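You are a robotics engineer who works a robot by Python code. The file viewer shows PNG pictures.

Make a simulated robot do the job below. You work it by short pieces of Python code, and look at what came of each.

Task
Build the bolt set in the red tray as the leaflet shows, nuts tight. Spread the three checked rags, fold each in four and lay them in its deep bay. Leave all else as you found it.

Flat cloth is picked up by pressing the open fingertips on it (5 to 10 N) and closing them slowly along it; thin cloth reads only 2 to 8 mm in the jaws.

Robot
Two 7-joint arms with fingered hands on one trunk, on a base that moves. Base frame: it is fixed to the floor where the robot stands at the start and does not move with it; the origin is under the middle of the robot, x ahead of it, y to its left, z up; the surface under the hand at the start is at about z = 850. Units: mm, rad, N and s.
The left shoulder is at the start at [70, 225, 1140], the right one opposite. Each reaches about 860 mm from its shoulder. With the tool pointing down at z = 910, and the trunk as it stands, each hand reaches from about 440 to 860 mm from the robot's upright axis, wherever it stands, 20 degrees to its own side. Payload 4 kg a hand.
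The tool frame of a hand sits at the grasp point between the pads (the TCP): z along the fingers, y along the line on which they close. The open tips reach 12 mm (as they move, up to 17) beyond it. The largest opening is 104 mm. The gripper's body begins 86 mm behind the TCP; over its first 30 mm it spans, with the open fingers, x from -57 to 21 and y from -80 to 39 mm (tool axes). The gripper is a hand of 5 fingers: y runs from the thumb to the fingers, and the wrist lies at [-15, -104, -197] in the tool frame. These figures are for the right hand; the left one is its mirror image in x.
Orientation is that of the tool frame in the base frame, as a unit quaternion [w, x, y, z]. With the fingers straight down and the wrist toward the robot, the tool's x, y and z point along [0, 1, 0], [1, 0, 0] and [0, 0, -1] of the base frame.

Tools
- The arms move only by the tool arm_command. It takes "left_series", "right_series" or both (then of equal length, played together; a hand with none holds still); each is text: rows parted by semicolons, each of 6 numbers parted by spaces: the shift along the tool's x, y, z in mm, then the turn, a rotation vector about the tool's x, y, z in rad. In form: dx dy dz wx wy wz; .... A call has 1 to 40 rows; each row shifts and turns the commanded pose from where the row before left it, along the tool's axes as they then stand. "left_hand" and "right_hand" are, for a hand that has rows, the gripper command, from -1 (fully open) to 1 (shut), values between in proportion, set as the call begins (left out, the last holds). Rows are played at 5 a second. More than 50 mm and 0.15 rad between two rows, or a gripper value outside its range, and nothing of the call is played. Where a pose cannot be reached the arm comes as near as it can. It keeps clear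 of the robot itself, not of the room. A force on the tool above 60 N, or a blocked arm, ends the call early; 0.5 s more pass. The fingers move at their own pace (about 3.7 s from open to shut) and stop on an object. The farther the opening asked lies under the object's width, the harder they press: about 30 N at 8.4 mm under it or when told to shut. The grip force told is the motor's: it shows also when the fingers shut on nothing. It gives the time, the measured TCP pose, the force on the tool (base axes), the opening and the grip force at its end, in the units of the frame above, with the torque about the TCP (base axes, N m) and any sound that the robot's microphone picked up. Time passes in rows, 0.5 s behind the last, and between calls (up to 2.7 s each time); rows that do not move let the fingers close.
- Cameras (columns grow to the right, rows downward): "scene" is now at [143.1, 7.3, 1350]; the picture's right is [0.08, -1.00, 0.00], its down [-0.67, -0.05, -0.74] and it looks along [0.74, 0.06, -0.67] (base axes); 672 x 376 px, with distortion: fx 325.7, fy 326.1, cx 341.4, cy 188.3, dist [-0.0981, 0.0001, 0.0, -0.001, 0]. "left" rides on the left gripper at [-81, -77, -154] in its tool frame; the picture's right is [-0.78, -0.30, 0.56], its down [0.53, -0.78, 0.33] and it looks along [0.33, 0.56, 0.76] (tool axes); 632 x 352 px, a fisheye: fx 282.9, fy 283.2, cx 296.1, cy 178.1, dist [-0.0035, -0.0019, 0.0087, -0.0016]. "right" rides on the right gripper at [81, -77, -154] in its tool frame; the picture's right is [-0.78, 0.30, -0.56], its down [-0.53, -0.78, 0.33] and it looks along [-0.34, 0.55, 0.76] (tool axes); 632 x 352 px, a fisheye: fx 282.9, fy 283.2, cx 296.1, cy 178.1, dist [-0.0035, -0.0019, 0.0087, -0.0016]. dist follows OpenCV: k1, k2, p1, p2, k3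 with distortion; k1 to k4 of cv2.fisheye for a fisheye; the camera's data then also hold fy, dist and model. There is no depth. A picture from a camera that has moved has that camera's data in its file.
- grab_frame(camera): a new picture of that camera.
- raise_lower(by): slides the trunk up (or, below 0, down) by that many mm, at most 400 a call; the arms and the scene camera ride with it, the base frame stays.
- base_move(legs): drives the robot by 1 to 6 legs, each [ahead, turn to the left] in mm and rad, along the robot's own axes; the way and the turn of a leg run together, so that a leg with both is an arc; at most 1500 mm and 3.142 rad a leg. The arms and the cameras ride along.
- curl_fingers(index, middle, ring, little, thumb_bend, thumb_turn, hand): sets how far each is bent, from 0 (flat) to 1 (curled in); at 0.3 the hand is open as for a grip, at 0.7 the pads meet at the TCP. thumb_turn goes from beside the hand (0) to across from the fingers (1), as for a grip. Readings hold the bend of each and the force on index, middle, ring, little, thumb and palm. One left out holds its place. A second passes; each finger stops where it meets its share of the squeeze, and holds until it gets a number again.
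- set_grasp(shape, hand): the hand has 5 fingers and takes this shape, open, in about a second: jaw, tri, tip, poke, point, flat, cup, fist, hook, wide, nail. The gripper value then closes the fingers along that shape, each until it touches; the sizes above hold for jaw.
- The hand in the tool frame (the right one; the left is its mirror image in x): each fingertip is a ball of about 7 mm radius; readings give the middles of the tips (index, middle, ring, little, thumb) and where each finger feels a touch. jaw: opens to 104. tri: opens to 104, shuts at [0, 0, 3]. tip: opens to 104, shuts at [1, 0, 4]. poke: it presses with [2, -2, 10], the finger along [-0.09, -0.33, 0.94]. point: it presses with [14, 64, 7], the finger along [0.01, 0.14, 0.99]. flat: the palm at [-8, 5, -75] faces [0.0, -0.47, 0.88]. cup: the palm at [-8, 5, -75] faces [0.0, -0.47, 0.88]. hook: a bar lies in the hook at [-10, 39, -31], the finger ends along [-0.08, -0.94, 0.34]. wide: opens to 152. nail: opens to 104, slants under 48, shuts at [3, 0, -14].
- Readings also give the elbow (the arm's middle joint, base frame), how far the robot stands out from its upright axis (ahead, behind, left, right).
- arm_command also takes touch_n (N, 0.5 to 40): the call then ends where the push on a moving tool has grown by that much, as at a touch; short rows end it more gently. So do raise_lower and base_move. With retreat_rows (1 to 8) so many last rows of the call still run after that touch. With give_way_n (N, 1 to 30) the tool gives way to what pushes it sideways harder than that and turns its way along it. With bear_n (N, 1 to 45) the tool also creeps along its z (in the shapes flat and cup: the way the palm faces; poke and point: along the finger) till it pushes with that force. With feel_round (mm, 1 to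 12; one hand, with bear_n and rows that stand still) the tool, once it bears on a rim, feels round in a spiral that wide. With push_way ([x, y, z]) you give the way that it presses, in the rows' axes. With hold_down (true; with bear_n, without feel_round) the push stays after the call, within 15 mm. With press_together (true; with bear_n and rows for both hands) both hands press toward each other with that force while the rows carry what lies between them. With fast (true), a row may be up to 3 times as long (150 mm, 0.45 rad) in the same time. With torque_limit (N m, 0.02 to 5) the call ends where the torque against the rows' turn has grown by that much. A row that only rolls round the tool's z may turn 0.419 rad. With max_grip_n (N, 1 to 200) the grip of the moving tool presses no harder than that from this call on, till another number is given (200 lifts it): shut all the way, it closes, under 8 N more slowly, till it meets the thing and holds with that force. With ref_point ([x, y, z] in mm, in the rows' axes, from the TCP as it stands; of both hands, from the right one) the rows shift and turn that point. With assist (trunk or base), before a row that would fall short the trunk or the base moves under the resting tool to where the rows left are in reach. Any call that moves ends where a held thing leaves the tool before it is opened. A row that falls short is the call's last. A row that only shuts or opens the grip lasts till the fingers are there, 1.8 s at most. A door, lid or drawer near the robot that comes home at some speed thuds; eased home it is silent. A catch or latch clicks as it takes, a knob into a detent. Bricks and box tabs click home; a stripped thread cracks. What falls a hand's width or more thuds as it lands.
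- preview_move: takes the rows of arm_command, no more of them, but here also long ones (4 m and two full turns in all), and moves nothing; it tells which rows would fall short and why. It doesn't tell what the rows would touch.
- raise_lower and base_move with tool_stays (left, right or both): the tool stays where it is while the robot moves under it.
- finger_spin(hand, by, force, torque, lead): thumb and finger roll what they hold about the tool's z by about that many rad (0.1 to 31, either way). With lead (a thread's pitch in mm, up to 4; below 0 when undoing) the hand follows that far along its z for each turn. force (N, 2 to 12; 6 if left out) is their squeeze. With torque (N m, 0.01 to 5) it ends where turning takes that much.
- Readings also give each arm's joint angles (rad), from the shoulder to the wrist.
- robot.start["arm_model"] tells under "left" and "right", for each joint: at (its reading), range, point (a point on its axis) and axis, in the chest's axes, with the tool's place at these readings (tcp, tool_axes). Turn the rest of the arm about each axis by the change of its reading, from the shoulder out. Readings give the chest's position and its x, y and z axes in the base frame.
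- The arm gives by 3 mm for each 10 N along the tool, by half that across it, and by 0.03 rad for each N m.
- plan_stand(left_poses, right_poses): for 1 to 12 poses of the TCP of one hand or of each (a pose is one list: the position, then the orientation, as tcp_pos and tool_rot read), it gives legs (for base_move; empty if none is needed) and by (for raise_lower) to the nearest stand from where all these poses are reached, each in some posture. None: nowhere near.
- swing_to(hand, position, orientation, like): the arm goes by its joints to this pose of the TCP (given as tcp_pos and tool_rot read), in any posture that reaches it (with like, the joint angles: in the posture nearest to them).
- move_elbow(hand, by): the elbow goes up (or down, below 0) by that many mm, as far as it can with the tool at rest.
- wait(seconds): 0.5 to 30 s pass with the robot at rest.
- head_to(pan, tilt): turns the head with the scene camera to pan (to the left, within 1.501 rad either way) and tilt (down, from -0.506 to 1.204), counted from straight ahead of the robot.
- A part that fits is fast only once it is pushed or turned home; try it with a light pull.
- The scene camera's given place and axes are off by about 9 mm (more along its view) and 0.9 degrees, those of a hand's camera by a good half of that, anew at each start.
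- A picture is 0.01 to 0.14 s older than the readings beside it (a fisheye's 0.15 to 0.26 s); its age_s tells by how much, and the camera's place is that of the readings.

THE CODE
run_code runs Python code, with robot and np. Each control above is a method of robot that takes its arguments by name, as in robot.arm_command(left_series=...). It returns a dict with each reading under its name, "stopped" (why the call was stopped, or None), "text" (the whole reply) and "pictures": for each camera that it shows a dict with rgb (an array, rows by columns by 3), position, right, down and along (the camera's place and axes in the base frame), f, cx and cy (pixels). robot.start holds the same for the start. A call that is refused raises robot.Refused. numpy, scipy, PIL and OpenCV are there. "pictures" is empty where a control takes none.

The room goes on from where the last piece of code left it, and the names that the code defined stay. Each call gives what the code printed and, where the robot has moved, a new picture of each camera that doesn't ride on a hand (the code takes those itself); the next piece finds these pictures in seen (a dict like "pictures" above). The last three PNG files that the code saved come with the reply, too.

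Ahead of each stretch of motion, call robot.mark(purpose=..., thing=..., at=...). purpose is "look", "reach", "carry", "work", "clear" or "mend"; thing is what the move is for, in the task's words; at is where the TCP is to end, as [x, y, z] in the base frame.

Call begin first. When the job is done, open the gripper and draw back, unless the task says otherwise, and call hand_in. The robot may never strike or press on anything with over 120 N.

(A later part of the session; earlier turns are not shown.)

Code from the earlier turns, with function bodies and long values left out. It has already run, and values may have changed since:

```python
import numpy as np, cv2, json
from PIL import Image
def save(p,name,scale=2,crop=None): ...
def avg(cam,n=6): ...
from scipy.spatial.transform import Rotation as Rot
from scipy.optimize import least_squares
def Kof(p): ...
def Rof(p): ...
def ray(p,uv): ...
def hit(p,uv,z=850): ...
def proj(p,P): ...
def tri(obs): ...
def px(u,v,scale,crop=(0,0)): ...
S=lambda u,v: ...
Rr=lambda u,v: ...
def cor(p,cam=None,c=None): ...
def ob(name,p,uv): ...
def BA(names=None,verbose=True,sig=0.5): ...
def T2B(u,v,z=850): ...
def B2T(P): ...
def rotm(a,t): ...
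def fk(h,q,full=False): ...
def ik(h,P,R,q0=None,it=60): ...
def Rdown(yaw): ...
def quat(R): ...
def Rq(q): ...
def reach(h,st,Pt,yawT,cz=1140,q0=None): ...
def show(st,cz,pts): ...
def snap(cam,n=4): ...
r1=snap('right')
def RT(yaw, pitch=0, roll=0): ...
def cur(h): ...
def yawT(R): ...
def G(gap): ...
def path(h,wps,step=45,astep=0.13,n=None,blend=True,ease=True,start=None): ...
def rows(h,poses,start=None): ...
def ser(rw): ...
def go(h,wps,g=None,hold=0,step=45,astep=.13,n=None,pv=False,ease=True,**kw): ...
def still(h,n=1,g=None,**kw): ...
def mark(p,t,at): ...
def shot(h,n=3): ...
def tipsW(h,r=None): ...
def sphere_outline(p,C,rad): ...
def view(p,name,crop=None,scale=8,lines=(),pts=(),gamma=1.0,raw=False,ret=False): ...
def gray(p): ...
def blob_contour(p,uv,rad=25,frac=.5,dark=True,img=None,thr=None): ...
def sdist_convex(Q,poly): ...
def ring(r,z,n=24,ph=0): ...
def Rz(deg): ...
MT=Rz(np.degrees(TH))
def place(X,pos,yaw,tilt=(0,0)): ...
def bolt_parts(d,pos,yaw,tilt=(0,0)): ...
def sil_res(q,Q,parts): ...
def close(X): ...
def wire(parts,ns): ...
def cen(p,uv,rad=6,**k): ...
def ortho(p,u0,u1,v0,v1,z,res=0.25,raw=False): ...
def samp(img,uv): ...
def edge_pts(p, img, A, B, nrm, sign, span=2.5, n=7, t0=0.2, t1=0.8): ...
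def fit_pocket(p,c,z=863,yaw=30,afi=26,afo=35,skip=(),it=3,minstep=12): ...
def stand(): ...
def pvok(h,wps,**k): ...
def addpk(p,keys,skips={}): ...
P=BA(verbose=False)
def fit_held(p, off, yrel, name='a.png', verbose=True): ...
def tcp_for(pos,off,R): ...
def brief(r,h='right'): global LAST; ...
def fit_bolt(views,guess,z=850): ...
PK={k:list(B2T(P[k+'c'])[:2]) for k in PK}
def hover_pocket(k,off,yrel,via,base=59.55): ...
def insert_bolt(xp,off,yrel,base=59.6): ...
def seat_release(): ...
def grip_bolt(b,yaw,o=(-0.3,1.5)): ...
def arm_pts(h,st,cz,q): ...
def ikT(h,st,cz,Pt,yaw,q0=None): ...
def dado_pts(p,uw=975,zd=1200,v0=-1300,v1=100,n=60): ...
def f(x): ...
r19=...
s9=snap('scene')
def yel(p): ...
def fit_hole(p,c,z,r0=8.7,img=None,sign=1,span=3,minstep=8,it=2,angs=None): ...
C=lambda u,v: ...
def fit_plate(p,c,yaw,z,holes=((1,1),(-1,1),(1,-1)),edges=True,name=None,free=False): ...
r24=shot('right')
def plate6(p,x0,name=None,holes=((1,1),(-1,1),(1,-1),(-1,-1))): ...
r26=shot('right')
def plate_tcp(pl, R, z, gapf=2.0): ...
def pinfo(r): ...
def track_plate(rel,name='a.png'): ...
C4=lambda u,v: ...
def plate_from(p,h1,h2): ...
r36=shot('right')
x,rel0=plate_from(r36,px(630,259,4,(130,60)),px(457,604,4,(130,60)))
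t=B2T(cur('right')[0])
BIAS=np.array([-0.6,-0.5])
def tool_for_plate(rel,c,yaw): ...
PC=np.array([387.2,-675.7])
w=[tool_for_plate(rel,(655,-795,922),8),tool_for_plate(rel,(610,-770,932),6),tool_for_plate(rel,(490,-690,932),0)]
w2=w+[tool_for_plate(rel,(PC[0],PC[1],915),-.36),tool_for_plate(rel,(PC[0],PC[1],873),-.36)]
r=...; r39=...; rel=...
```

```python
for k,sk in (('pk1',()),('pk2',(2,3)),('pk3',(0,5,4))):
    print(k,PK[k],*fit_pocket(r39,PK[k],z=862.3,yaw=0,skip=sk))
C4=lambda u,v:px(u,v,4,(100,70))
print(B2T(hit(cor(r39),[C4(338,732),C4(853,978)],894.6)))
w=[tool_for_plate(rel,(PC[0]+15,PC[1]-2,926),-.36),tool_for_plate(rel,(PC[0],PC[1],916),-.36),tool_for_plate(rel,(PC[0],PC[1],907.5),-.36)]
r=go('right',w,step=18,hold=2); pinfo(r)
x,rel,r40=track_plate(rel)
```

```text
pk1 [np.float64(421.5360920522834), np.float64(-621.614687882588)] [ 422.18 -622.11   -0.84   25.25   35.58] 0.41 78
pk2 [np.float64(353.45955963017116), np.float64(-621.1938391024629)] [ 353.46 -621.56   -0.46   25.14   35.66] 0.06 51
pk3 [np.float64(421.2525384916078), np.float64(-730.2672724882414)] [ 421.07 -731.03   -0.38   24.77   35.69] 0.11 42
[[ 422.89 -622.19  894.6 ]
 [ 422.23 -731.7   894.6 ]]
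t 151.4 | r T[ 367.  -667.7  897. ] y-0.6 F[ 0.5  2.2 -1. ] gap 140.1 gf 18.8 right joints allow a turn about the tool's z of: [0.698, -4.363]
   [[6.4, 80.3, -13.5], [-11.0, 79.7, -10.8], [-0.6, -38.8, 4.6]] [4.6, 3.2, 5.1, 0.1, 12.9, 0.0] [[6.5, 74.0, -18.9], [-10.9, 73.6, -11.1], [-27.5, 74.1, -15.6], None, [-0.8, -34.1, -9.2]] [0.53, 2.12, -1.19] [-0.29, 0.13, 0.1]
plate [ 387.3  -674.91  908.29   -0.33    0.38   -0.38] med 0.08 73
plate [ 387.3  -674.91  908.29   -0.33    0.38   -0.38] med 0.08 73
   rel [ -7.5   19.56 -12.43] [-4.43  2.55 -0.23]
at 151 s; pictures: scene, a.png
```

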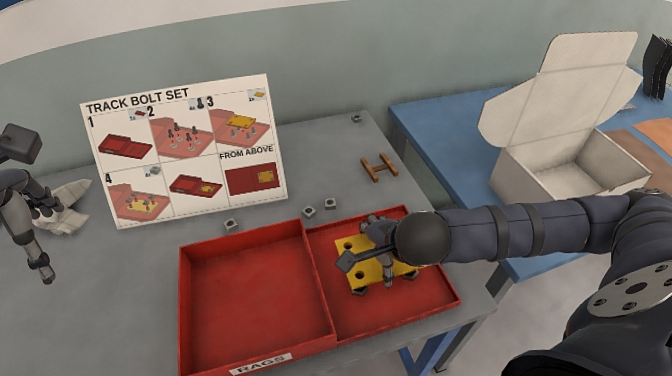

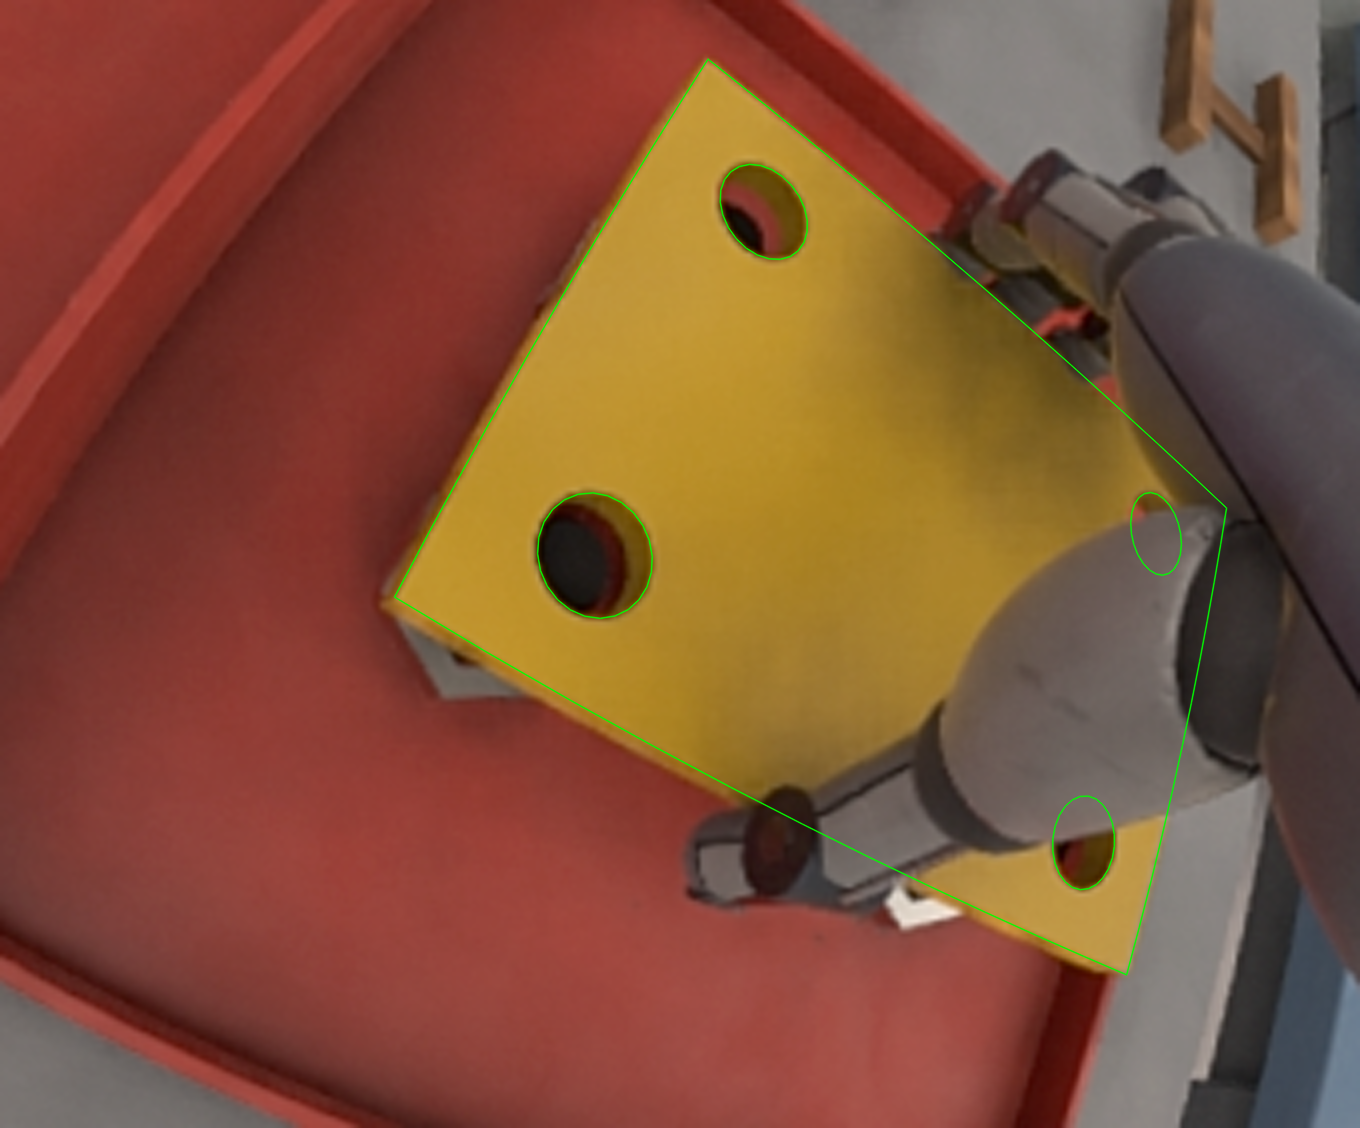

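```python
PC=np.array([387.7,-676.4])
L=[]
for i in (1,-1):
    for j in (1,-1):
        for rr,z in ((7.8,893.6),(6.8,894.6)): L.append(close(place(ring(rr,0)+[i*34.15,j*54.3,0],[PC[0],PC[1],z],-.36)))
ims=[view(r40,'',c,20,L,gamma=.6,ret=True) for c in ((230,188,268,230),(272,102,310,144))]
Image.fromarray(np.hstack(ims)).save('a.png')
```

```text
at 151 s; pictures: a.png
```

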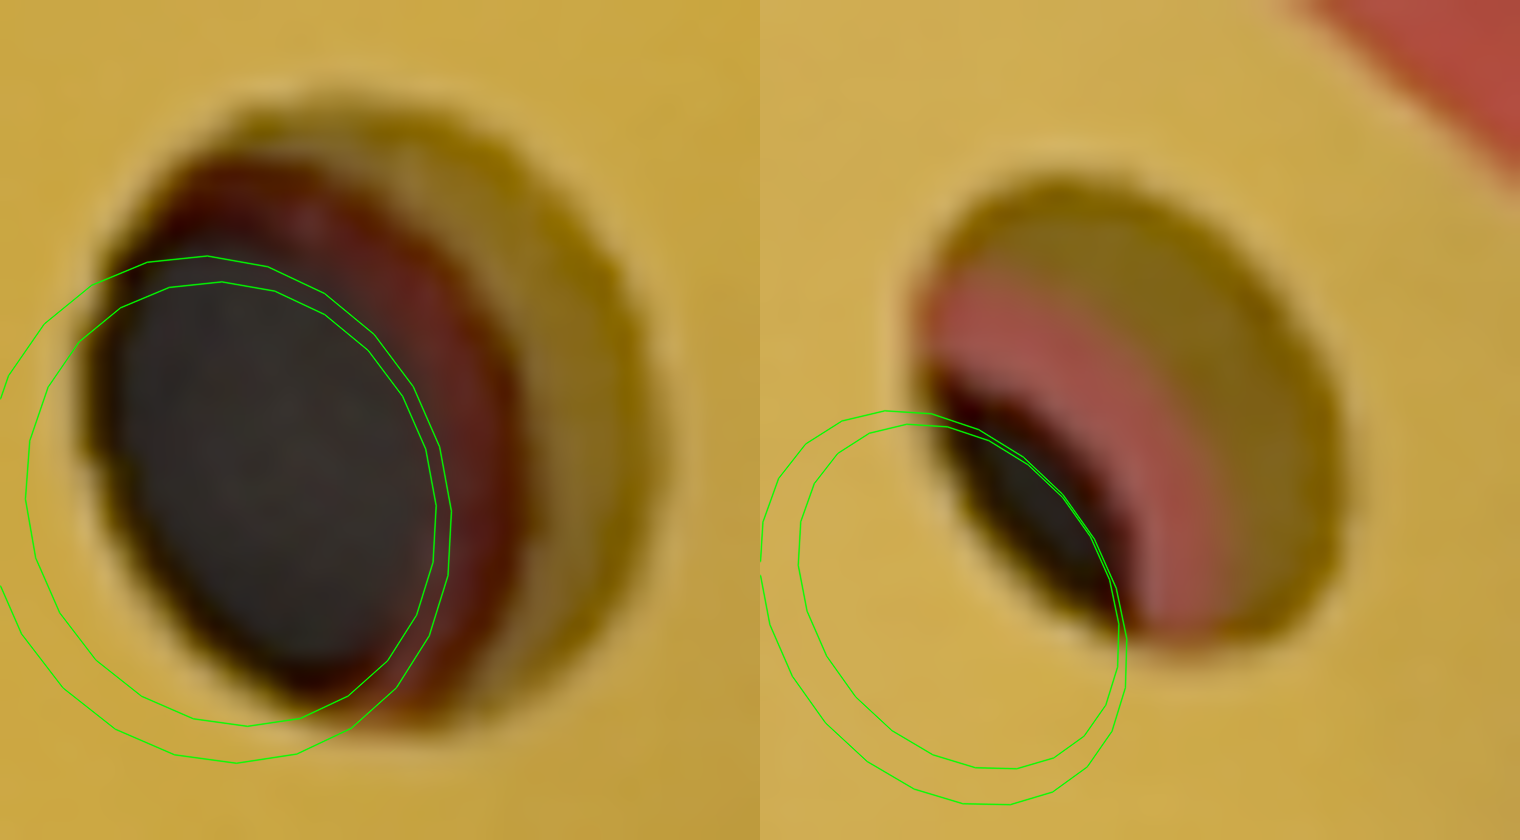

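```python
PC=np.array([388.6,-675.9])
w=[tool_for_plate(rel,(PC[0],PC[1],905),-.36),tool_for_plate(rel,(PC[0],PC[1],877),-.36)]
r=go('right',w,step=3,ease=False,touch_n=5); pinfo(r)
x,rel2,r41=track_plate(rel)
```

```text
t 154.1 | r T[ 368.8 -668.9  865.7] y-1.1 F[-0.5  1.7 -0.5] gap 140.4 gf 18.6 right joints allow a turn about the tool's z of: [1.571, -4.363]
   [[6.4, 80.3, -13.5], [-10.5, 79.1, -12.1], [0.4, -39.1, 3.8]] [5.4, 2.7, 5.3, 0.0, 13.8, 0.0] [[5.8, 73.8, -19.4], [-11.8, 74.7, -11.1], [-28.4, 74.3, -14.9], None, [-1.6, -35.0, -10.0]] None [-0.39, 0.04, -0.05]
plate [ 389.39 -676.23  877.3    -0.69   -0.44   -0.48] med 0.10 65
plate [ 389.39 -676.23  877.3    -0.69   -0.44   -0.48] med 0.10 65
   rel [ -7.58  19.86 -12.63] [-4.41  2.36 -0.31]
at 154 s; pictures: scene, a.png
```

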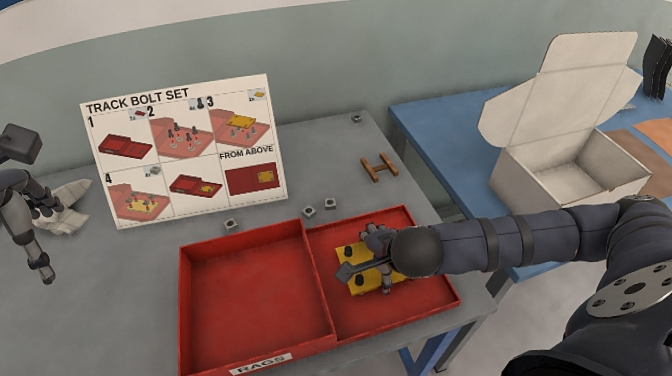

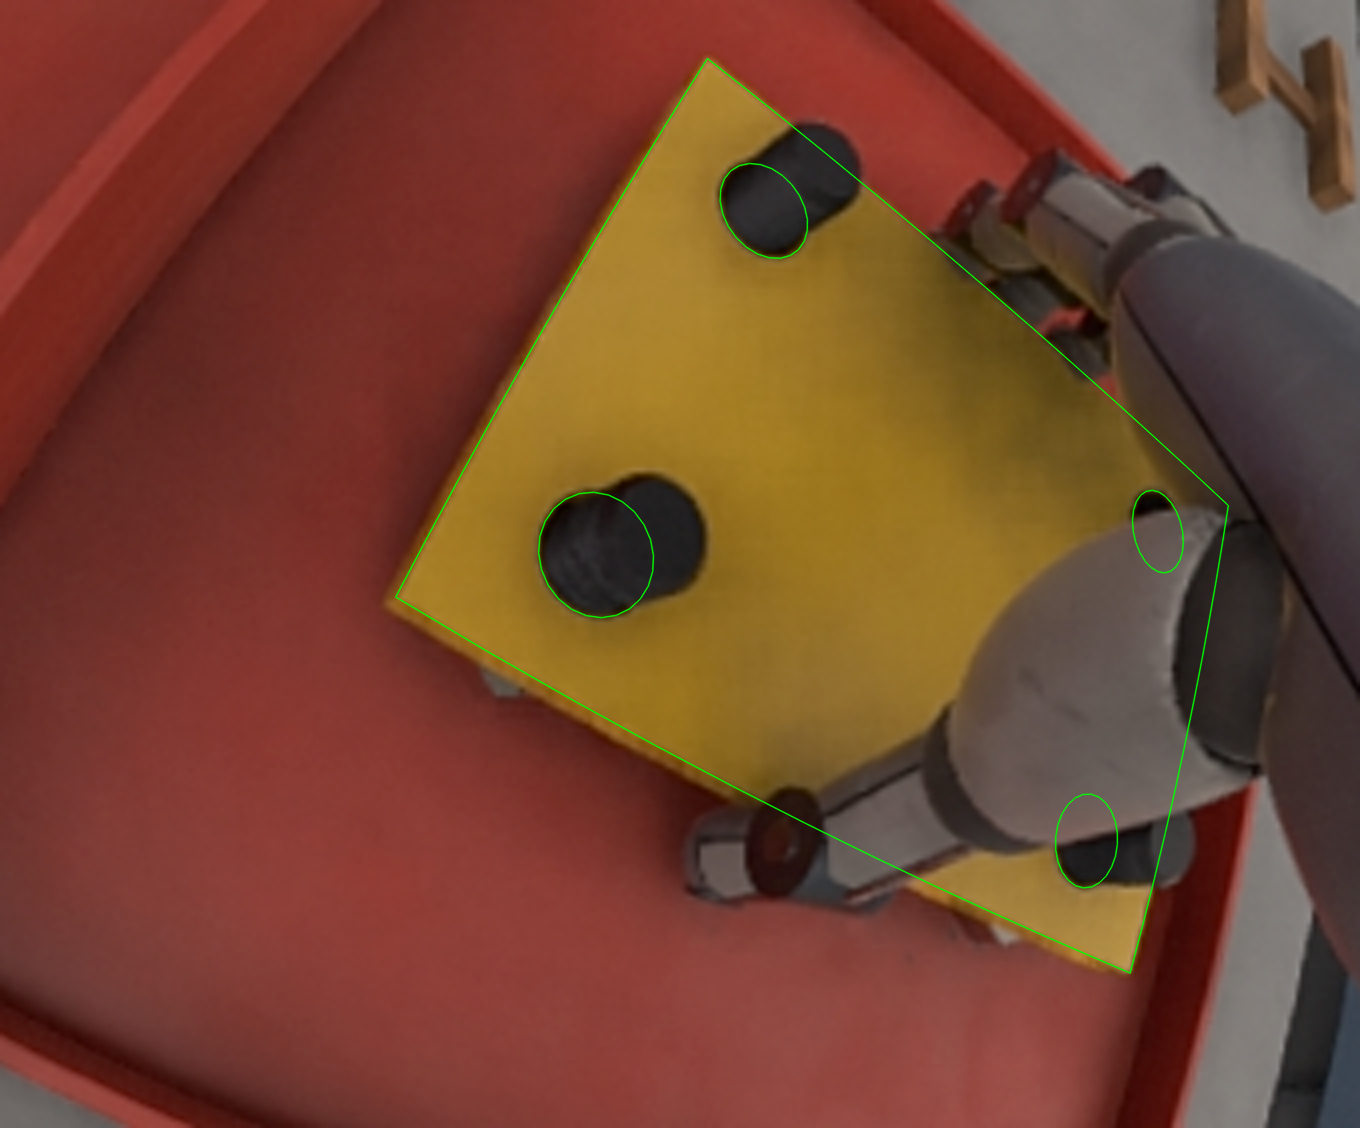

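```python
t=B2T(cur('right')[0])
r=go('right',[(t-[0,0,5],None)],step=2,ease=False,touch_n=5); pinfo(r)
t=B2T(cur('right')[0]); mark('clear','yellow plate',t+[5,0,60])
r=still('right',3,g=-1); pinfo(r)
r=go('right',[(t+[4,0,3],None),(t+[6,0,62],None)],step=20); pinfo(r)
r42=shot('right'); view(r42,'b.png',None,2.5,gamma=.8)
x,_=plate6(r42,[389,-676.2,872.5,-.5,0,0],None,holes=((1,1),(-1,1),(-1,-1)))
```

```text
t 155.4 | r T[ 369.  -668.3  864.7] y-1.1 F[-0.2  2.1 -0.6] gap 140.4 gf 19.1 right joints allow a turn about the tool's z of: [1.571, -4.363] stopped in row 3 (right hand): the force on the tool changed by as much as was asked; the commanded pose now lies on the row's line, as far along as the tool got
   [[6.4, 80.3, -13.5], [-10.5, 79.1, -12.1], [0.4, -41.1, 4.7]] [5.0, 2.7, 5.2, 0.0, 14.5, 0.1] [[6.2, 74.5, -19.0], [-11.1, 74.8, -10.6], [-28.2, 74.3, -16.4], None, [-1.4, -33.3, -6.7]] None [-0.5, 0.04, -0.1]
t 157.4 | r T[ 368.6 -668.3  864.3] y-1.1 F[0.5 1.5 1.1] gap 148.9 gf 0.1 right joints allow a turn about the tool's z of: [1.571, -4.363]
   [[6.1, 80.6, -14.4], [-10.8, 81.7, -13.0], [-0.7, -63.3, -4.2]] [0.9, 0.0, 0.1, 0.1, 0.0, 0.0] [[6.0, 74.3, -16.1], None, None, None, None] [0.35, 1.77, 1.06] [-0.29, 0.05, -0.02]
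t 159.5 | r T[ 375.7 -668.5  926.1] y-1.1 F[-0.1  1.3 -1. ] gap 151.6 gf 0.1 right joints allow a turn about the tool's z of: [1.396, -4.363]
   [[5.6, 81.7, -15.2], [-10.9, 82.8, -12.5], [-0.2, -84.0, -14.3]] [0.0, 0.0, 0.0, 0.0, 0.1, 0.0] None None [-0.23, -0.32, -0.28]
plate [ 390.14 -676.56  872.74   -0.74   -0.83   -0.58] med 0.12 73
at 160 s; pictures: scene, b.png
```

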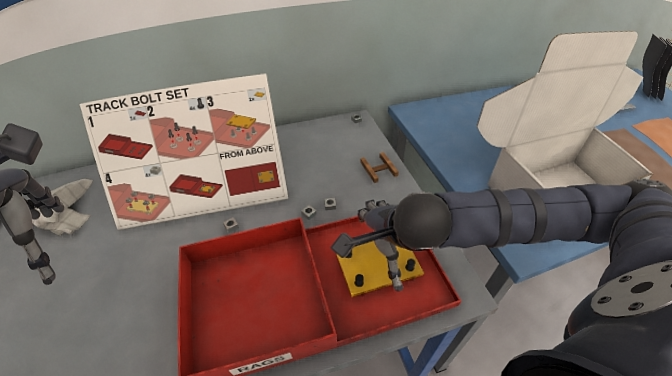

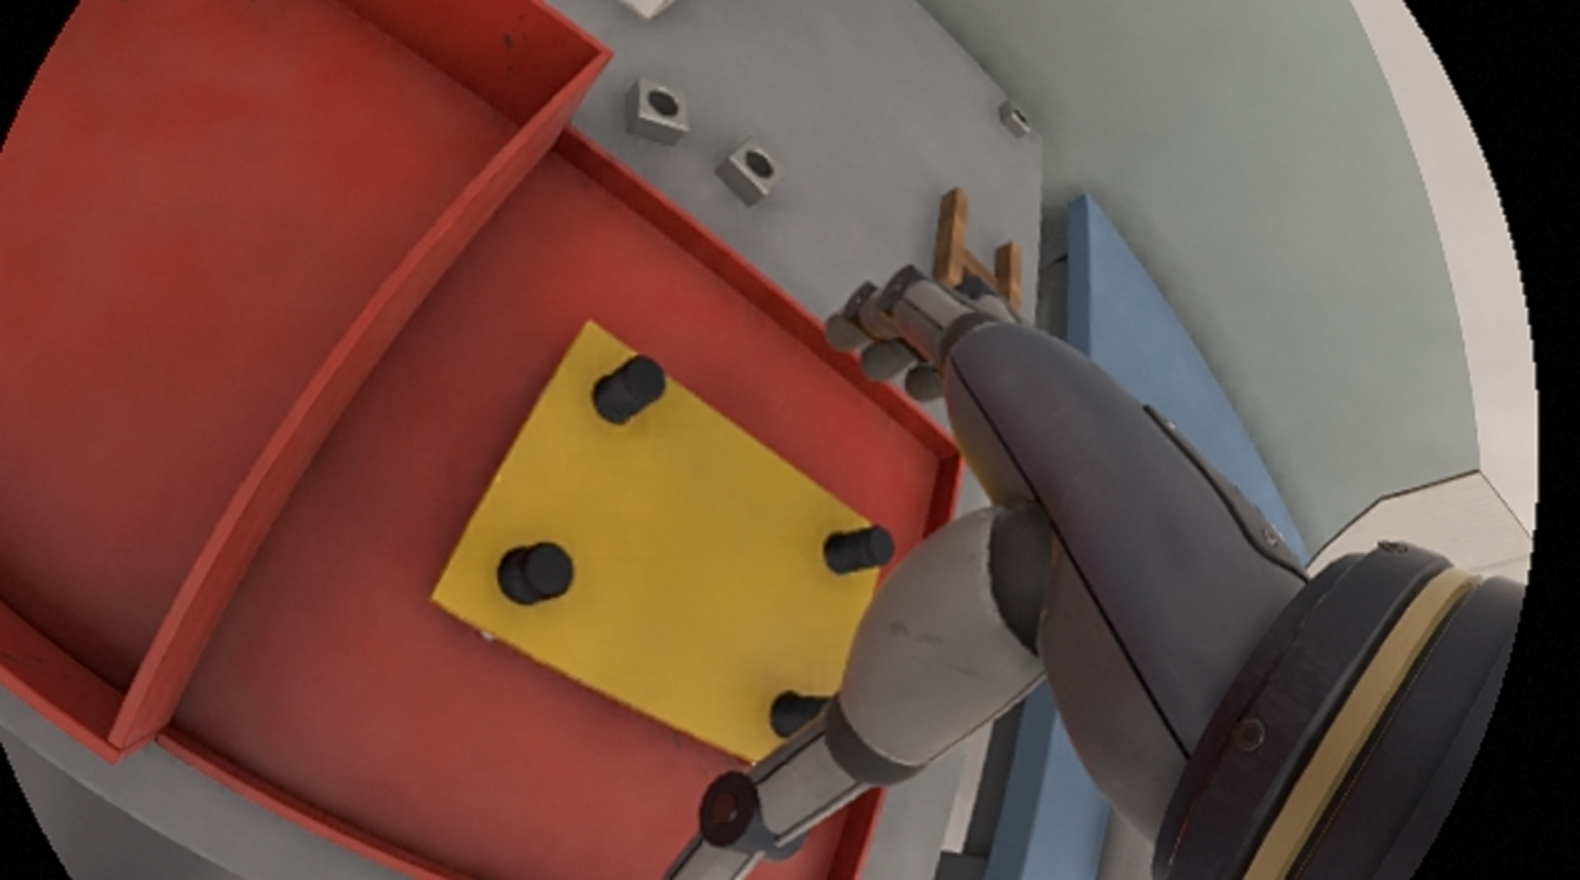

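```python
NU={'A':B2T(P['nutA']),'B':B2T(P['nutB']),'C':B2T(P['nutC']),'D':B2T(P['nutD'])}; print(NU)
def om(p,c,z=863,h=25,res=.125,g=.7):
    a=ortho(p,c[0]-h,c[0]+h,c[1]-h,c[1]+h,z,res); a=(255*(a/255.)**g).astype(np.uint8); n=a.shape[0]//2
    cv2.drawMarker(a,(n,n),(0,255,0),cv2.MARKER_CROSS,14,1); return a
Image.fromarray(np.vstack([np.hstack([om(r1,NU['A']),om(r19,NU['B']),om(r19,NU['C']),om(s9,NU['D'])]),np.hstack([om(r19,NU['A']),om(r39,NU['B']),om(r26,NU['C']),om(r24,NU['D'])])])).save('a.png')
```

```text
{'A': array([ 593.33, -391.06,  863.98]), 'B': array([ 574.5 , -574.53,  862.41]), 'C': array([ 583.64, -629.82,  863.38]), 'D': array([ 913.39, -817.6 ,  862.74])}
at 160 s; pictures: a.png
```

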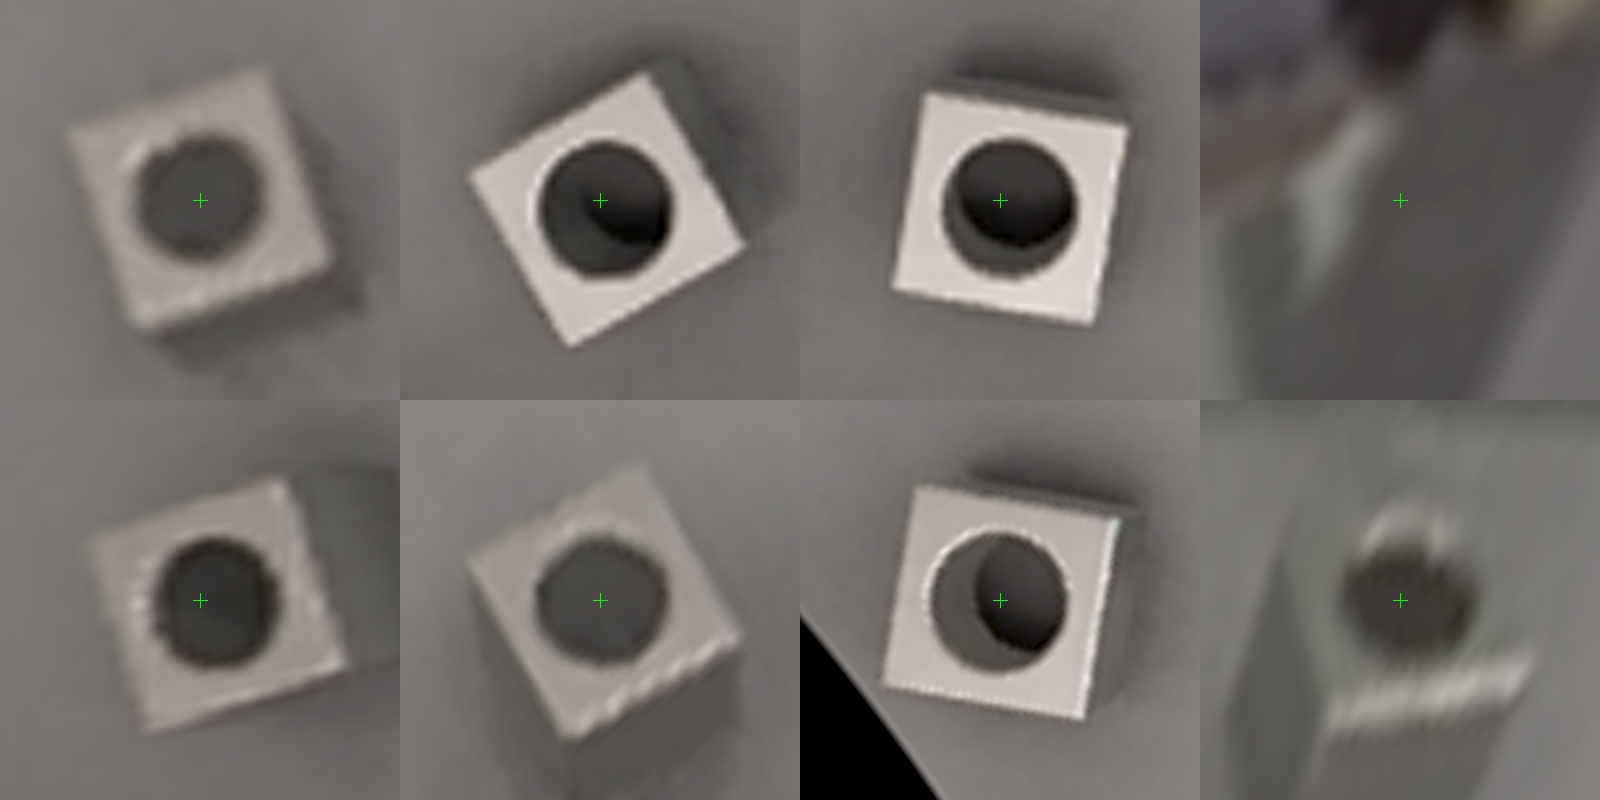

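```python
NY={'A':17,'B':30,'C':-9.8,'D':13}
def fit_nut(p,c,yaw,z,name=None,s=12.7,angs=None,sides=(0,1,2,3),crop=None):
    q=cor(p); img=gray(p)
    x,e,n=fit_hole(p,c,z,8.4,img=img,sign=1,span=2.5,minstep=6,it=3,angs=angs)
    if x is None: print('no hole'); x=np.array([c[0],c[1],0])
    E=[]
    for k in sides:
        a=yaw+90*k; nr=T2B(np.cos(np.radians(a)),np.sin(np.radians(a)),0); tg=np.cross([0,0,1],nr); M=T2B(x[0],x[1],z)+nr*s
        E+=[(k,B2T(hit(q,uv,z))[:2]) for uv,st in edge_pts(p,img,M-tg*10,M+tg*10,nr,-1,span=2,n=9,t0=0,t1=1) if st>7]
    y=yaw
    if len(E)>6:
        o=least_squares(lambda y:np.array([(X-x[:2])@[np.cos(np.radians(y[0]+90*k)),np.sin(np.radians(y[0]+90*k))]-y[1+k] for k,X in E]+list((y[1:]-s)*.05)),[yaw,s,s,s,s],loss='cauchy',f_scale=.2); y=o.x[0]
        print('nut',x,e,n,'yaw %.1f'%y,o.x[1:],len(E))
    else: print('nut',x,e,n)
    if name:
        uv=proj(q,T2B(x[0],x[1],z)); 
        view(p,name,crop or (uv[0]-50,uv[1]-42,uv[0]+50,uv[1]+42),10,[close(place(ring(s*2**.5,0,4,np.pi/4),[x[0],x[1],z+dz],y)) for dz in (0,-13)]+[close(place(ring(x[2],0),[x[0],x[1],z],0))],gamma=.7)
    return np.array([x[0],x[1],y])
mark('reach','nut',(583.6,-629.8,863))
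r=brief(robot.set_grasp(shape='tip',hand='right')); print(r['right_fingertips'])
r=go('right',[((520,-640,930),RT(-7)),((582,-630,900),RT(-9.8))],g=G(42),hold=3,step=35,max_grip_n=10); print(r['right_fingertips'])
r43=shot('right'); nC=fit_nut(r43,NU['C'],-9.8,863,'a.png'); view(r43,'b.png',None,2.5,gamma=.8)
```

```text
t 160.4 | r T[ 375.7 -668.5  926.2] y-1.2 F[-0.2  1.3 -1. ] gap 94.4 gf 0.1
[[0.1, 56.5, 3.6], [-8.7, -3.2, -43.8], [-25.2, -6.8, -48.9], [-37.2, -8.0, -56.0], [0.3, -59.7, 1.5]]
t 163.1 | r T[ 581.7 -629.6  898.9] y-9.4 F[0.2 1.9 0.3] gap 41.5 gf 0.1 right joints allow a turn about the tool's z of: [2.094, -2.443]
[[0.7, 27.1, 4.0], [-9.0, -4.5, -46.8], [-25.0, -7.2, -55.4], [-35.7, -8.1, -60.3], [0.1, -28.2, 2.9]]
nut [ 584.62 -630.87    8.6 ] 0.13 30 yaw -9.2 [12.91 13.31 12.74 12.47] 36
at 163 s; pictures: scene, a.png, b.png
```

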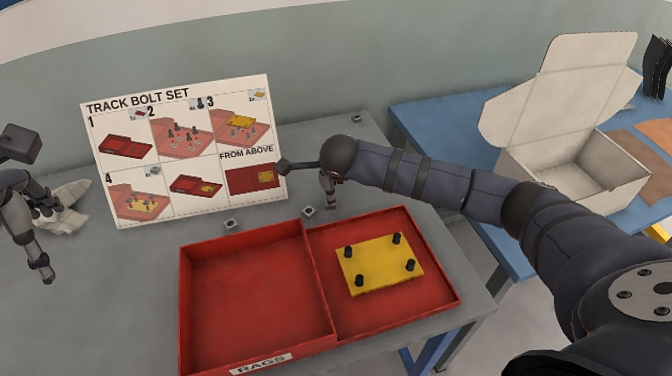

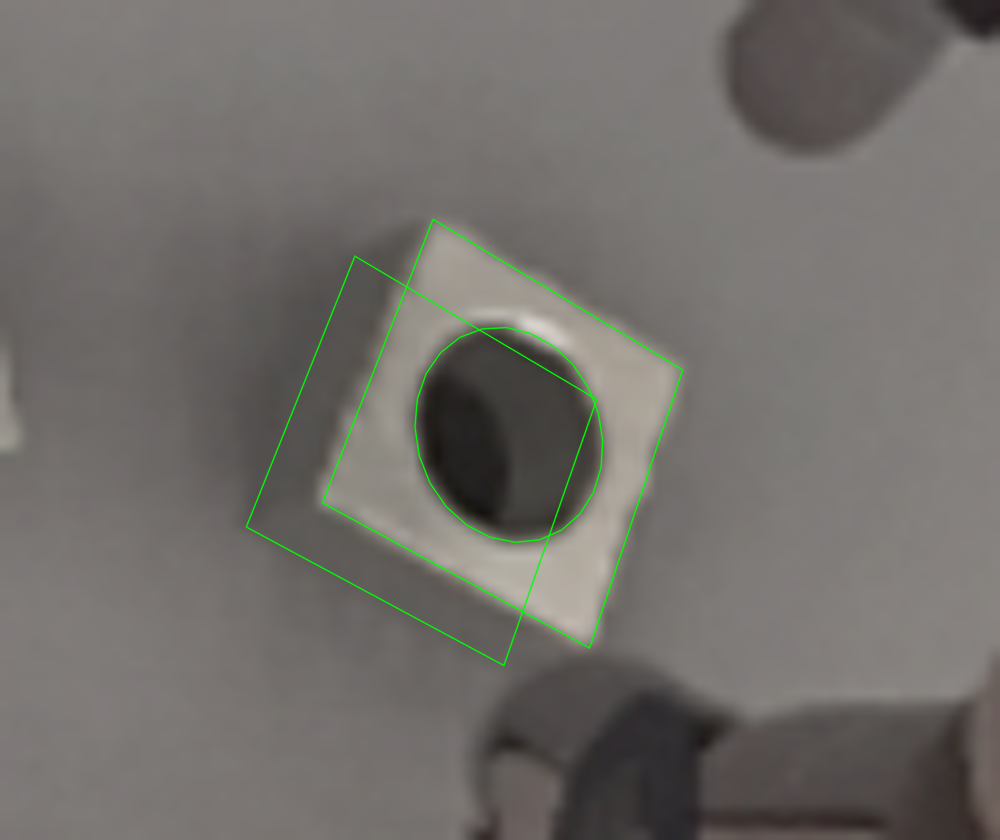

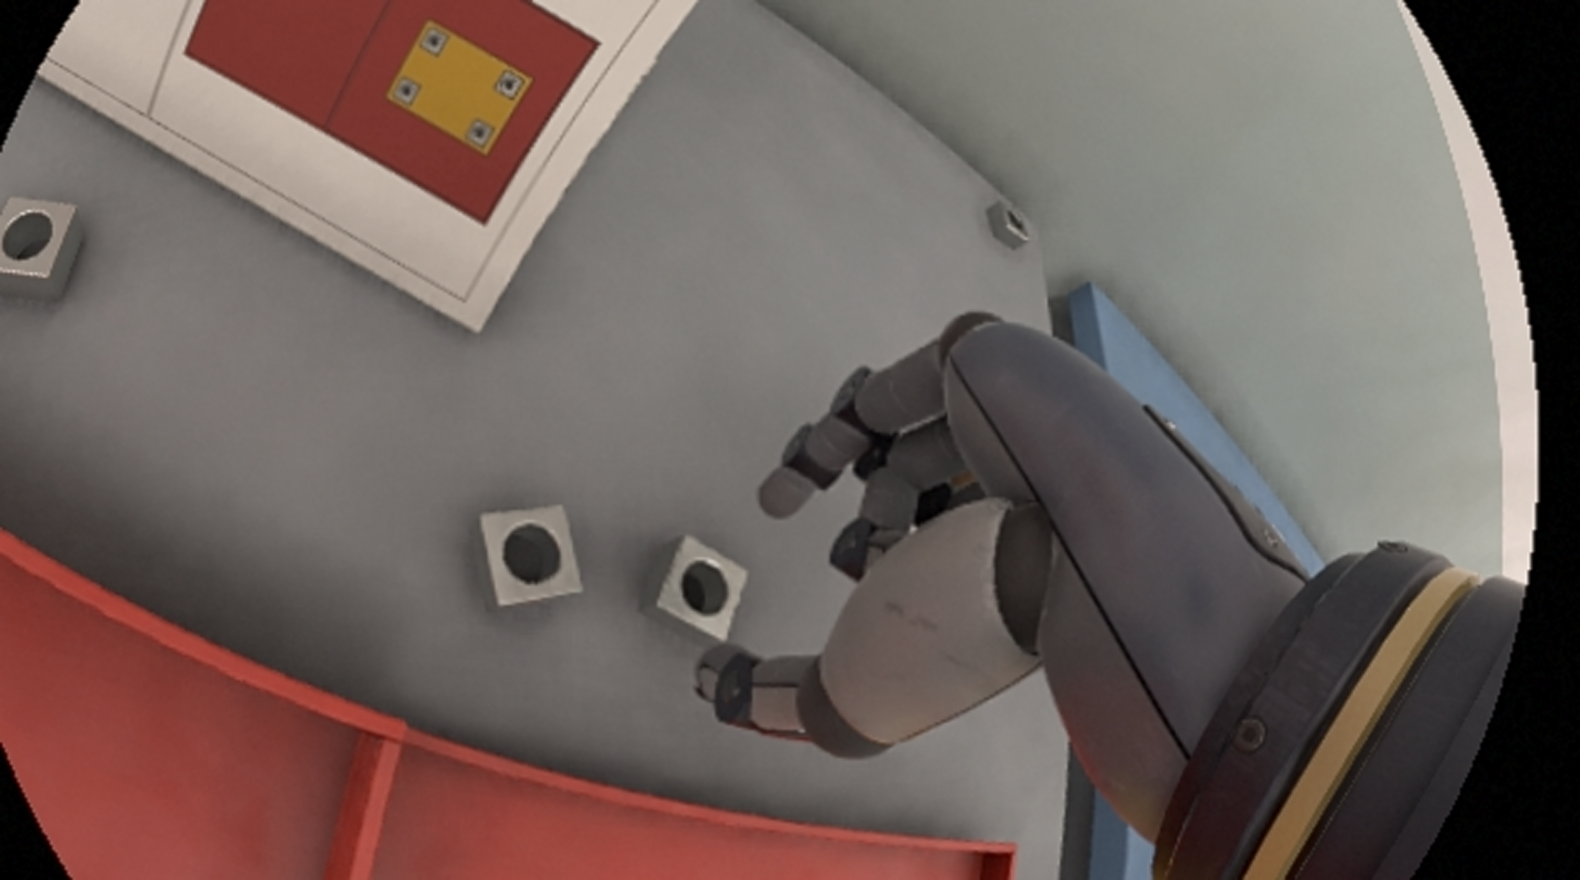

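```python
def grip_nut(n,yaw,z=862.3):
    R=RT(yaw); t=tcp_for([n[0],n[1],z],[-0.1,-0.8,0],R)
    mark('reach','nut',t)
    w=[(t+[0,0,18],R),(t,R)]; assert pvok('right',w)
    go('right',w,g=G(36),step=15,hold=1)
    r=still('right',3,g=1,max_grip_n=12); pinfo(r)
    p=shot('right'); return p
r44=grip_nut(nC,nC[2])
n=fit_nut(r44,nC,nC[2],863,'a.png',sides=(1,3))
tp,tR=r44['tcp']; noff=tR.T@(T2B(n[0],n[1],863)-tp); print(noff)
```

```text
t 164.2 | r T[ 585.5 -630.7  862.8] y-9.5 F[1.  2.4 2.8] gap 36.6 gf 0.0 right joints allow a turn about the tool's z of: [1.92, -2.269]
t 166.1 | r T[ 585.2 -630.7  862.4] y-9.5 F[0.5 3.2 1.9] gap 23.6 gf 12.4 right joints allow a turn about the tool's z of: [1.92, -2.269]
   [[0.2, 17.4, 2.7], [-7.6, -2.6, -56.2], [0.1, -18.9, 2.6]] [11.0, 0.0, 0.1, 0.0, 10.3, 0.0] [[-0.1, 12.8, 3.1], None, None, None, [0.9, -12.4, 1.4]] [0.96, 2.9, 2.82] [-0.32, 0.0, 0.01]
nut [ 584.47 -630.75    8.58] 0.13 30 yaw -9.7 [12.7  13.53 12.7  12.62] 18
[-0.18 -0.71 -0.6 ]
at 166 s; pictures: scene, a.png
```

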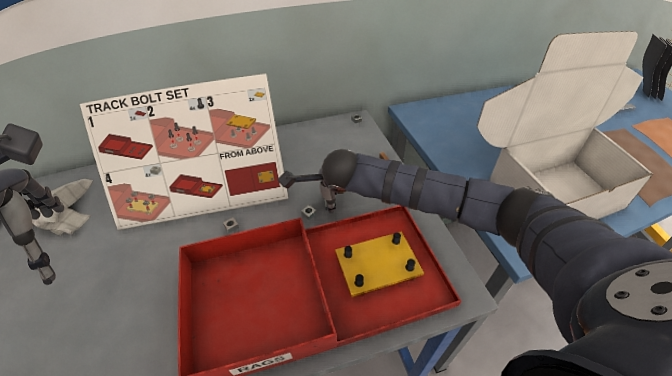

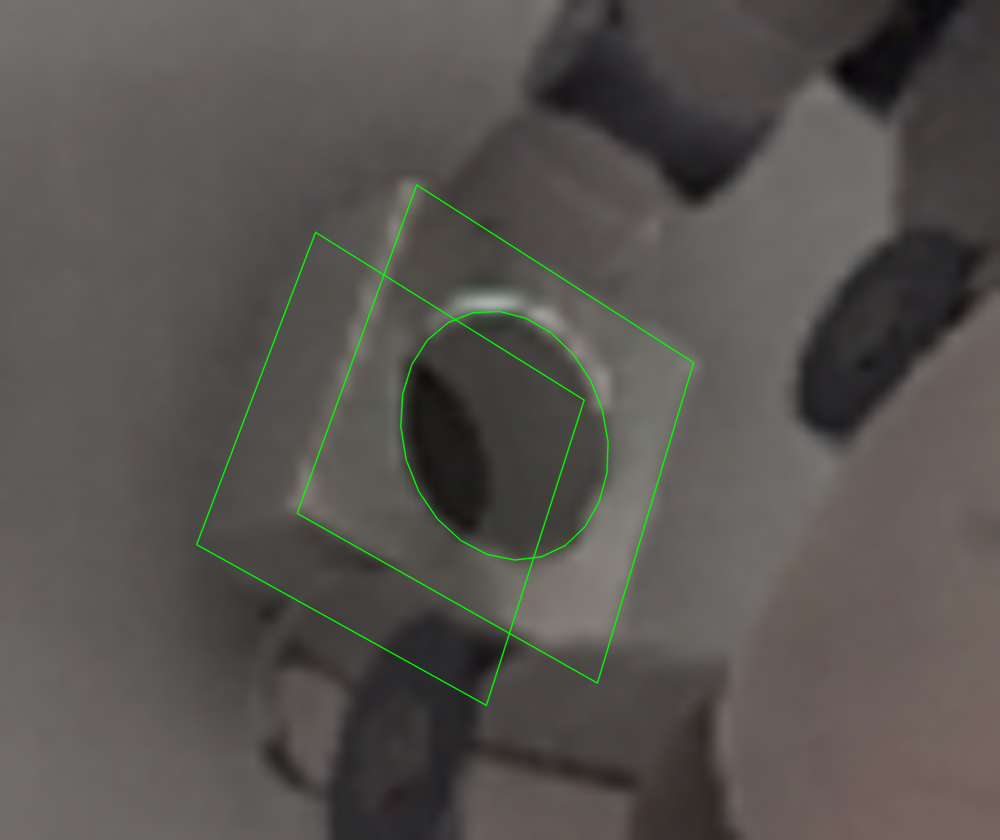

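```python
BT={k:np.array(PK[k])+[0.8,-0.5] for k in PK}
def fit_top(p,c,ztop=894.8,name=None):
    q=cor(p); img=p['rgb'][...,0].astype(float); x=np.array(c[:2],float)
    d=B2T(T2B(c[0],c[1],0)-q['position'])[:2]; a0=np.degrees(np.arctan2(d[1],d[0]))
    for it in range(3):
        Q=[]
        for a in np.arange(-90,91,12)+a0:
            nr=T2B(np.cos(np.radians(a)),np.sin(np.radians(a)),0); A=T2B(x[0],x[1],ztop-.8)+nr*7.7
            Q+=[uv for uv,st in edge_pts(p,img,A,A,nr,1,span=3 if it==0 else 1.8,n=1) if st>25]
        for a in (a0-90,a0+90):
            nr=T2B(np.cos(np.radians(a)),np.sin(np.radians(a)),0); A=T2B(x[0],x[1],0)+nr*7.8
            Q+=[uv for uv,st in edge_pts(p,img,A+[0,0,885],A+[0,0,893],nr,1,span=2,n=3,t0=0,t1=1) if st>25]
        Q=np.array(Q)
        if len(Q)<6: print('top not seen'); return x
        mk=lambda x:[place(np.r_[ring(7.8,872),ring(7.8,ztop-1),ring(6.8,ztop)],[x[0],x[1],0],0)]
        o=least_squares(lambda x:sil_res(q,Q,mk(x)),x,loss='cauchy',f_scale=.3); x=o.x
    print('top',x,'med %.2f'%np.median(np.abs(o.fun)),len(Q))
    return x
def hover_nut(k,yaw,noff,via):
    R=RT(yaw); t=tcp_for([BT[k][0],BT[k][1],938],noff,R); w=via+[(t,R)]
    assert pvok('right',w); mark('carry','nut',t-[0,0,30])
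    r=go('right',w,step=35,hold=2); pinfo(r)
    return shot('right')
def check_nut(p,k,noff):
    tp,tR=p['tcp']; c=B2T(tp+tR@noff)
    n=fit_nut(p,c,yawT(tR),c[2],None,sides=(1,3)); no=tR.T@(T2B(n[0],n[1],c[2])-tp); print('noff',no)
    b=fit_top(p,BT[k])
    L=[close(place(ring(12.7*2**.5,0,4,np.pi/4),[n[0],n[1],c[2]+dz],n[2])) for dz in (0,-13)]+[close(place(ring(8.55,0),[n[0],n[1],c[2]],0))]+[close(place(ring(7.8,0),[b[0],b[1],z],0)) for z in (872.6,893.8)]
    view(p,'a.png',(230,190,340,275),11,L,gamma=.7)
    return no,b
t=B2T(cur('right')[0])
r45=hover_nut('pk3',20,noff,[(t+[0,0,30],None),((540,-660,935),RT(0))])
noff2,b=check_nut(r45,'pk3',noff)
```

```text
t 168.2 | r T[ 422.4 -731.2  936.3] y20.3 F[ 0.2  3.  -0.1] gap 23.6 gf 12.0 right joints allow a turn about the tool's z of: [2.094, -3.665]
   [[0.2, 17.4, 2.7], [-7.6, -2.2, -59.0], [0.1, -19.1, 1.9]] [10.2, 0.0, 0.0, 0.1, 10.2, 0.1] [[0.3, 12.1, 3.0], None, None, None, [0.3, -13.1, 2.1]] [-0.36, 2.69, 0.18] [-0.5, 0.01, -0.03]
nut [ 421.23 -731.32    8.73] 0.15 29 yaw 19.7 [12.7  13.53 12.7  12.91] 17
noff [ 0.27 -1.2  -0.6 ]
top [ 422.8  -730.85] med 0.11 12
at 168 s; pictures: scene, a.png
```

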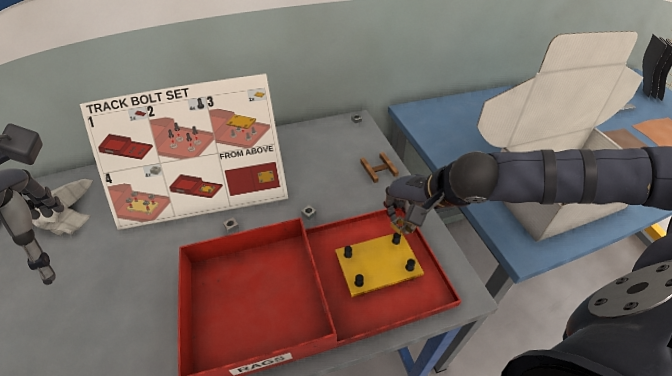

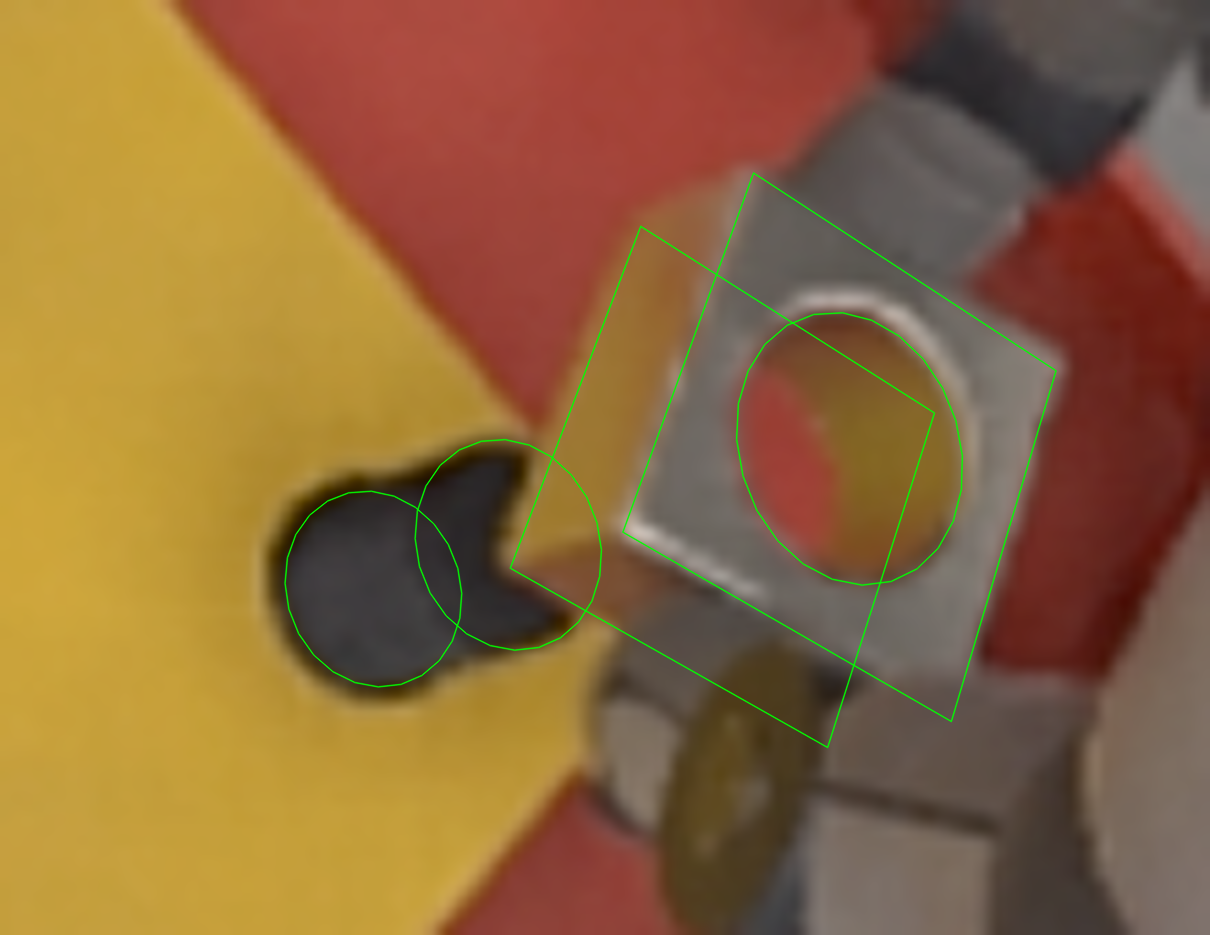

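```python
def lower_nut(b,noff,yaw):
    R=RT(yaw); t=tcp_for([b[0],b[1],912.5],noff,R)
    go('right',[(t+[0,0,8],R),(t,R)],step=15,hold=1)
    r=go('right',[(t-[0,0,2],R),(t-[0,0,14],R)],step=2,ease=False,touch_n=5); pinfo(r)
    tp,tR=cur('right'); print(' nut top',B2T(tp+tR@noff))
    p=shot('right'); c=B2T(tp+tR@noff)
    L=[close(place(ring(12.7*2**.5,0,4,np.pi/4),[c[0],c[1],c[2]+dz],yaw)) for dz in (0,-13)]+[close(place(ring(8.55,0),c,0))]+[close(place(ring(7.8,0),[b[0],b[1],z],0)) for z in (872.6,893.8)]
    view(p,'a.png',(240,190,340,275),11,L,gamma=.7); return p
noff=np.array([.3,-.85,-.6])
r46=lower_nut(b,noff,20)
```

```text
t 169.3 | r T[ 423.5 -730.2  911.8] y19.8 F[-0.6  1.4  1.3] gap 23.6 gf 12.2 right joints allow a turn about the tool's z of: [2.094, -0.349]
t 171.4 | r T[ 423.8 -730.6  898.4] y19.8 F[0.  1.2 1.7] gap 23.6 gf 11.9 right joints allow a turn about the tool's z of: [2.269, -0.349]
   [[0.2, 17.4, 2.7], [-7.6, -2.2, -59.0], [1.4, -18.8, 2.7]] [10.1, 0.0, 0.1, 0.1, 10.4, 0.0] [[-1.5, 13.1, 2.5], None, None, None, [-0.5, -13.5, 1.6]] None [-0.28, 0.11, 0.1]
 nut top [ 422.92 -730.61  899.  ]
at 171 s; pictures: scene, a.png
```

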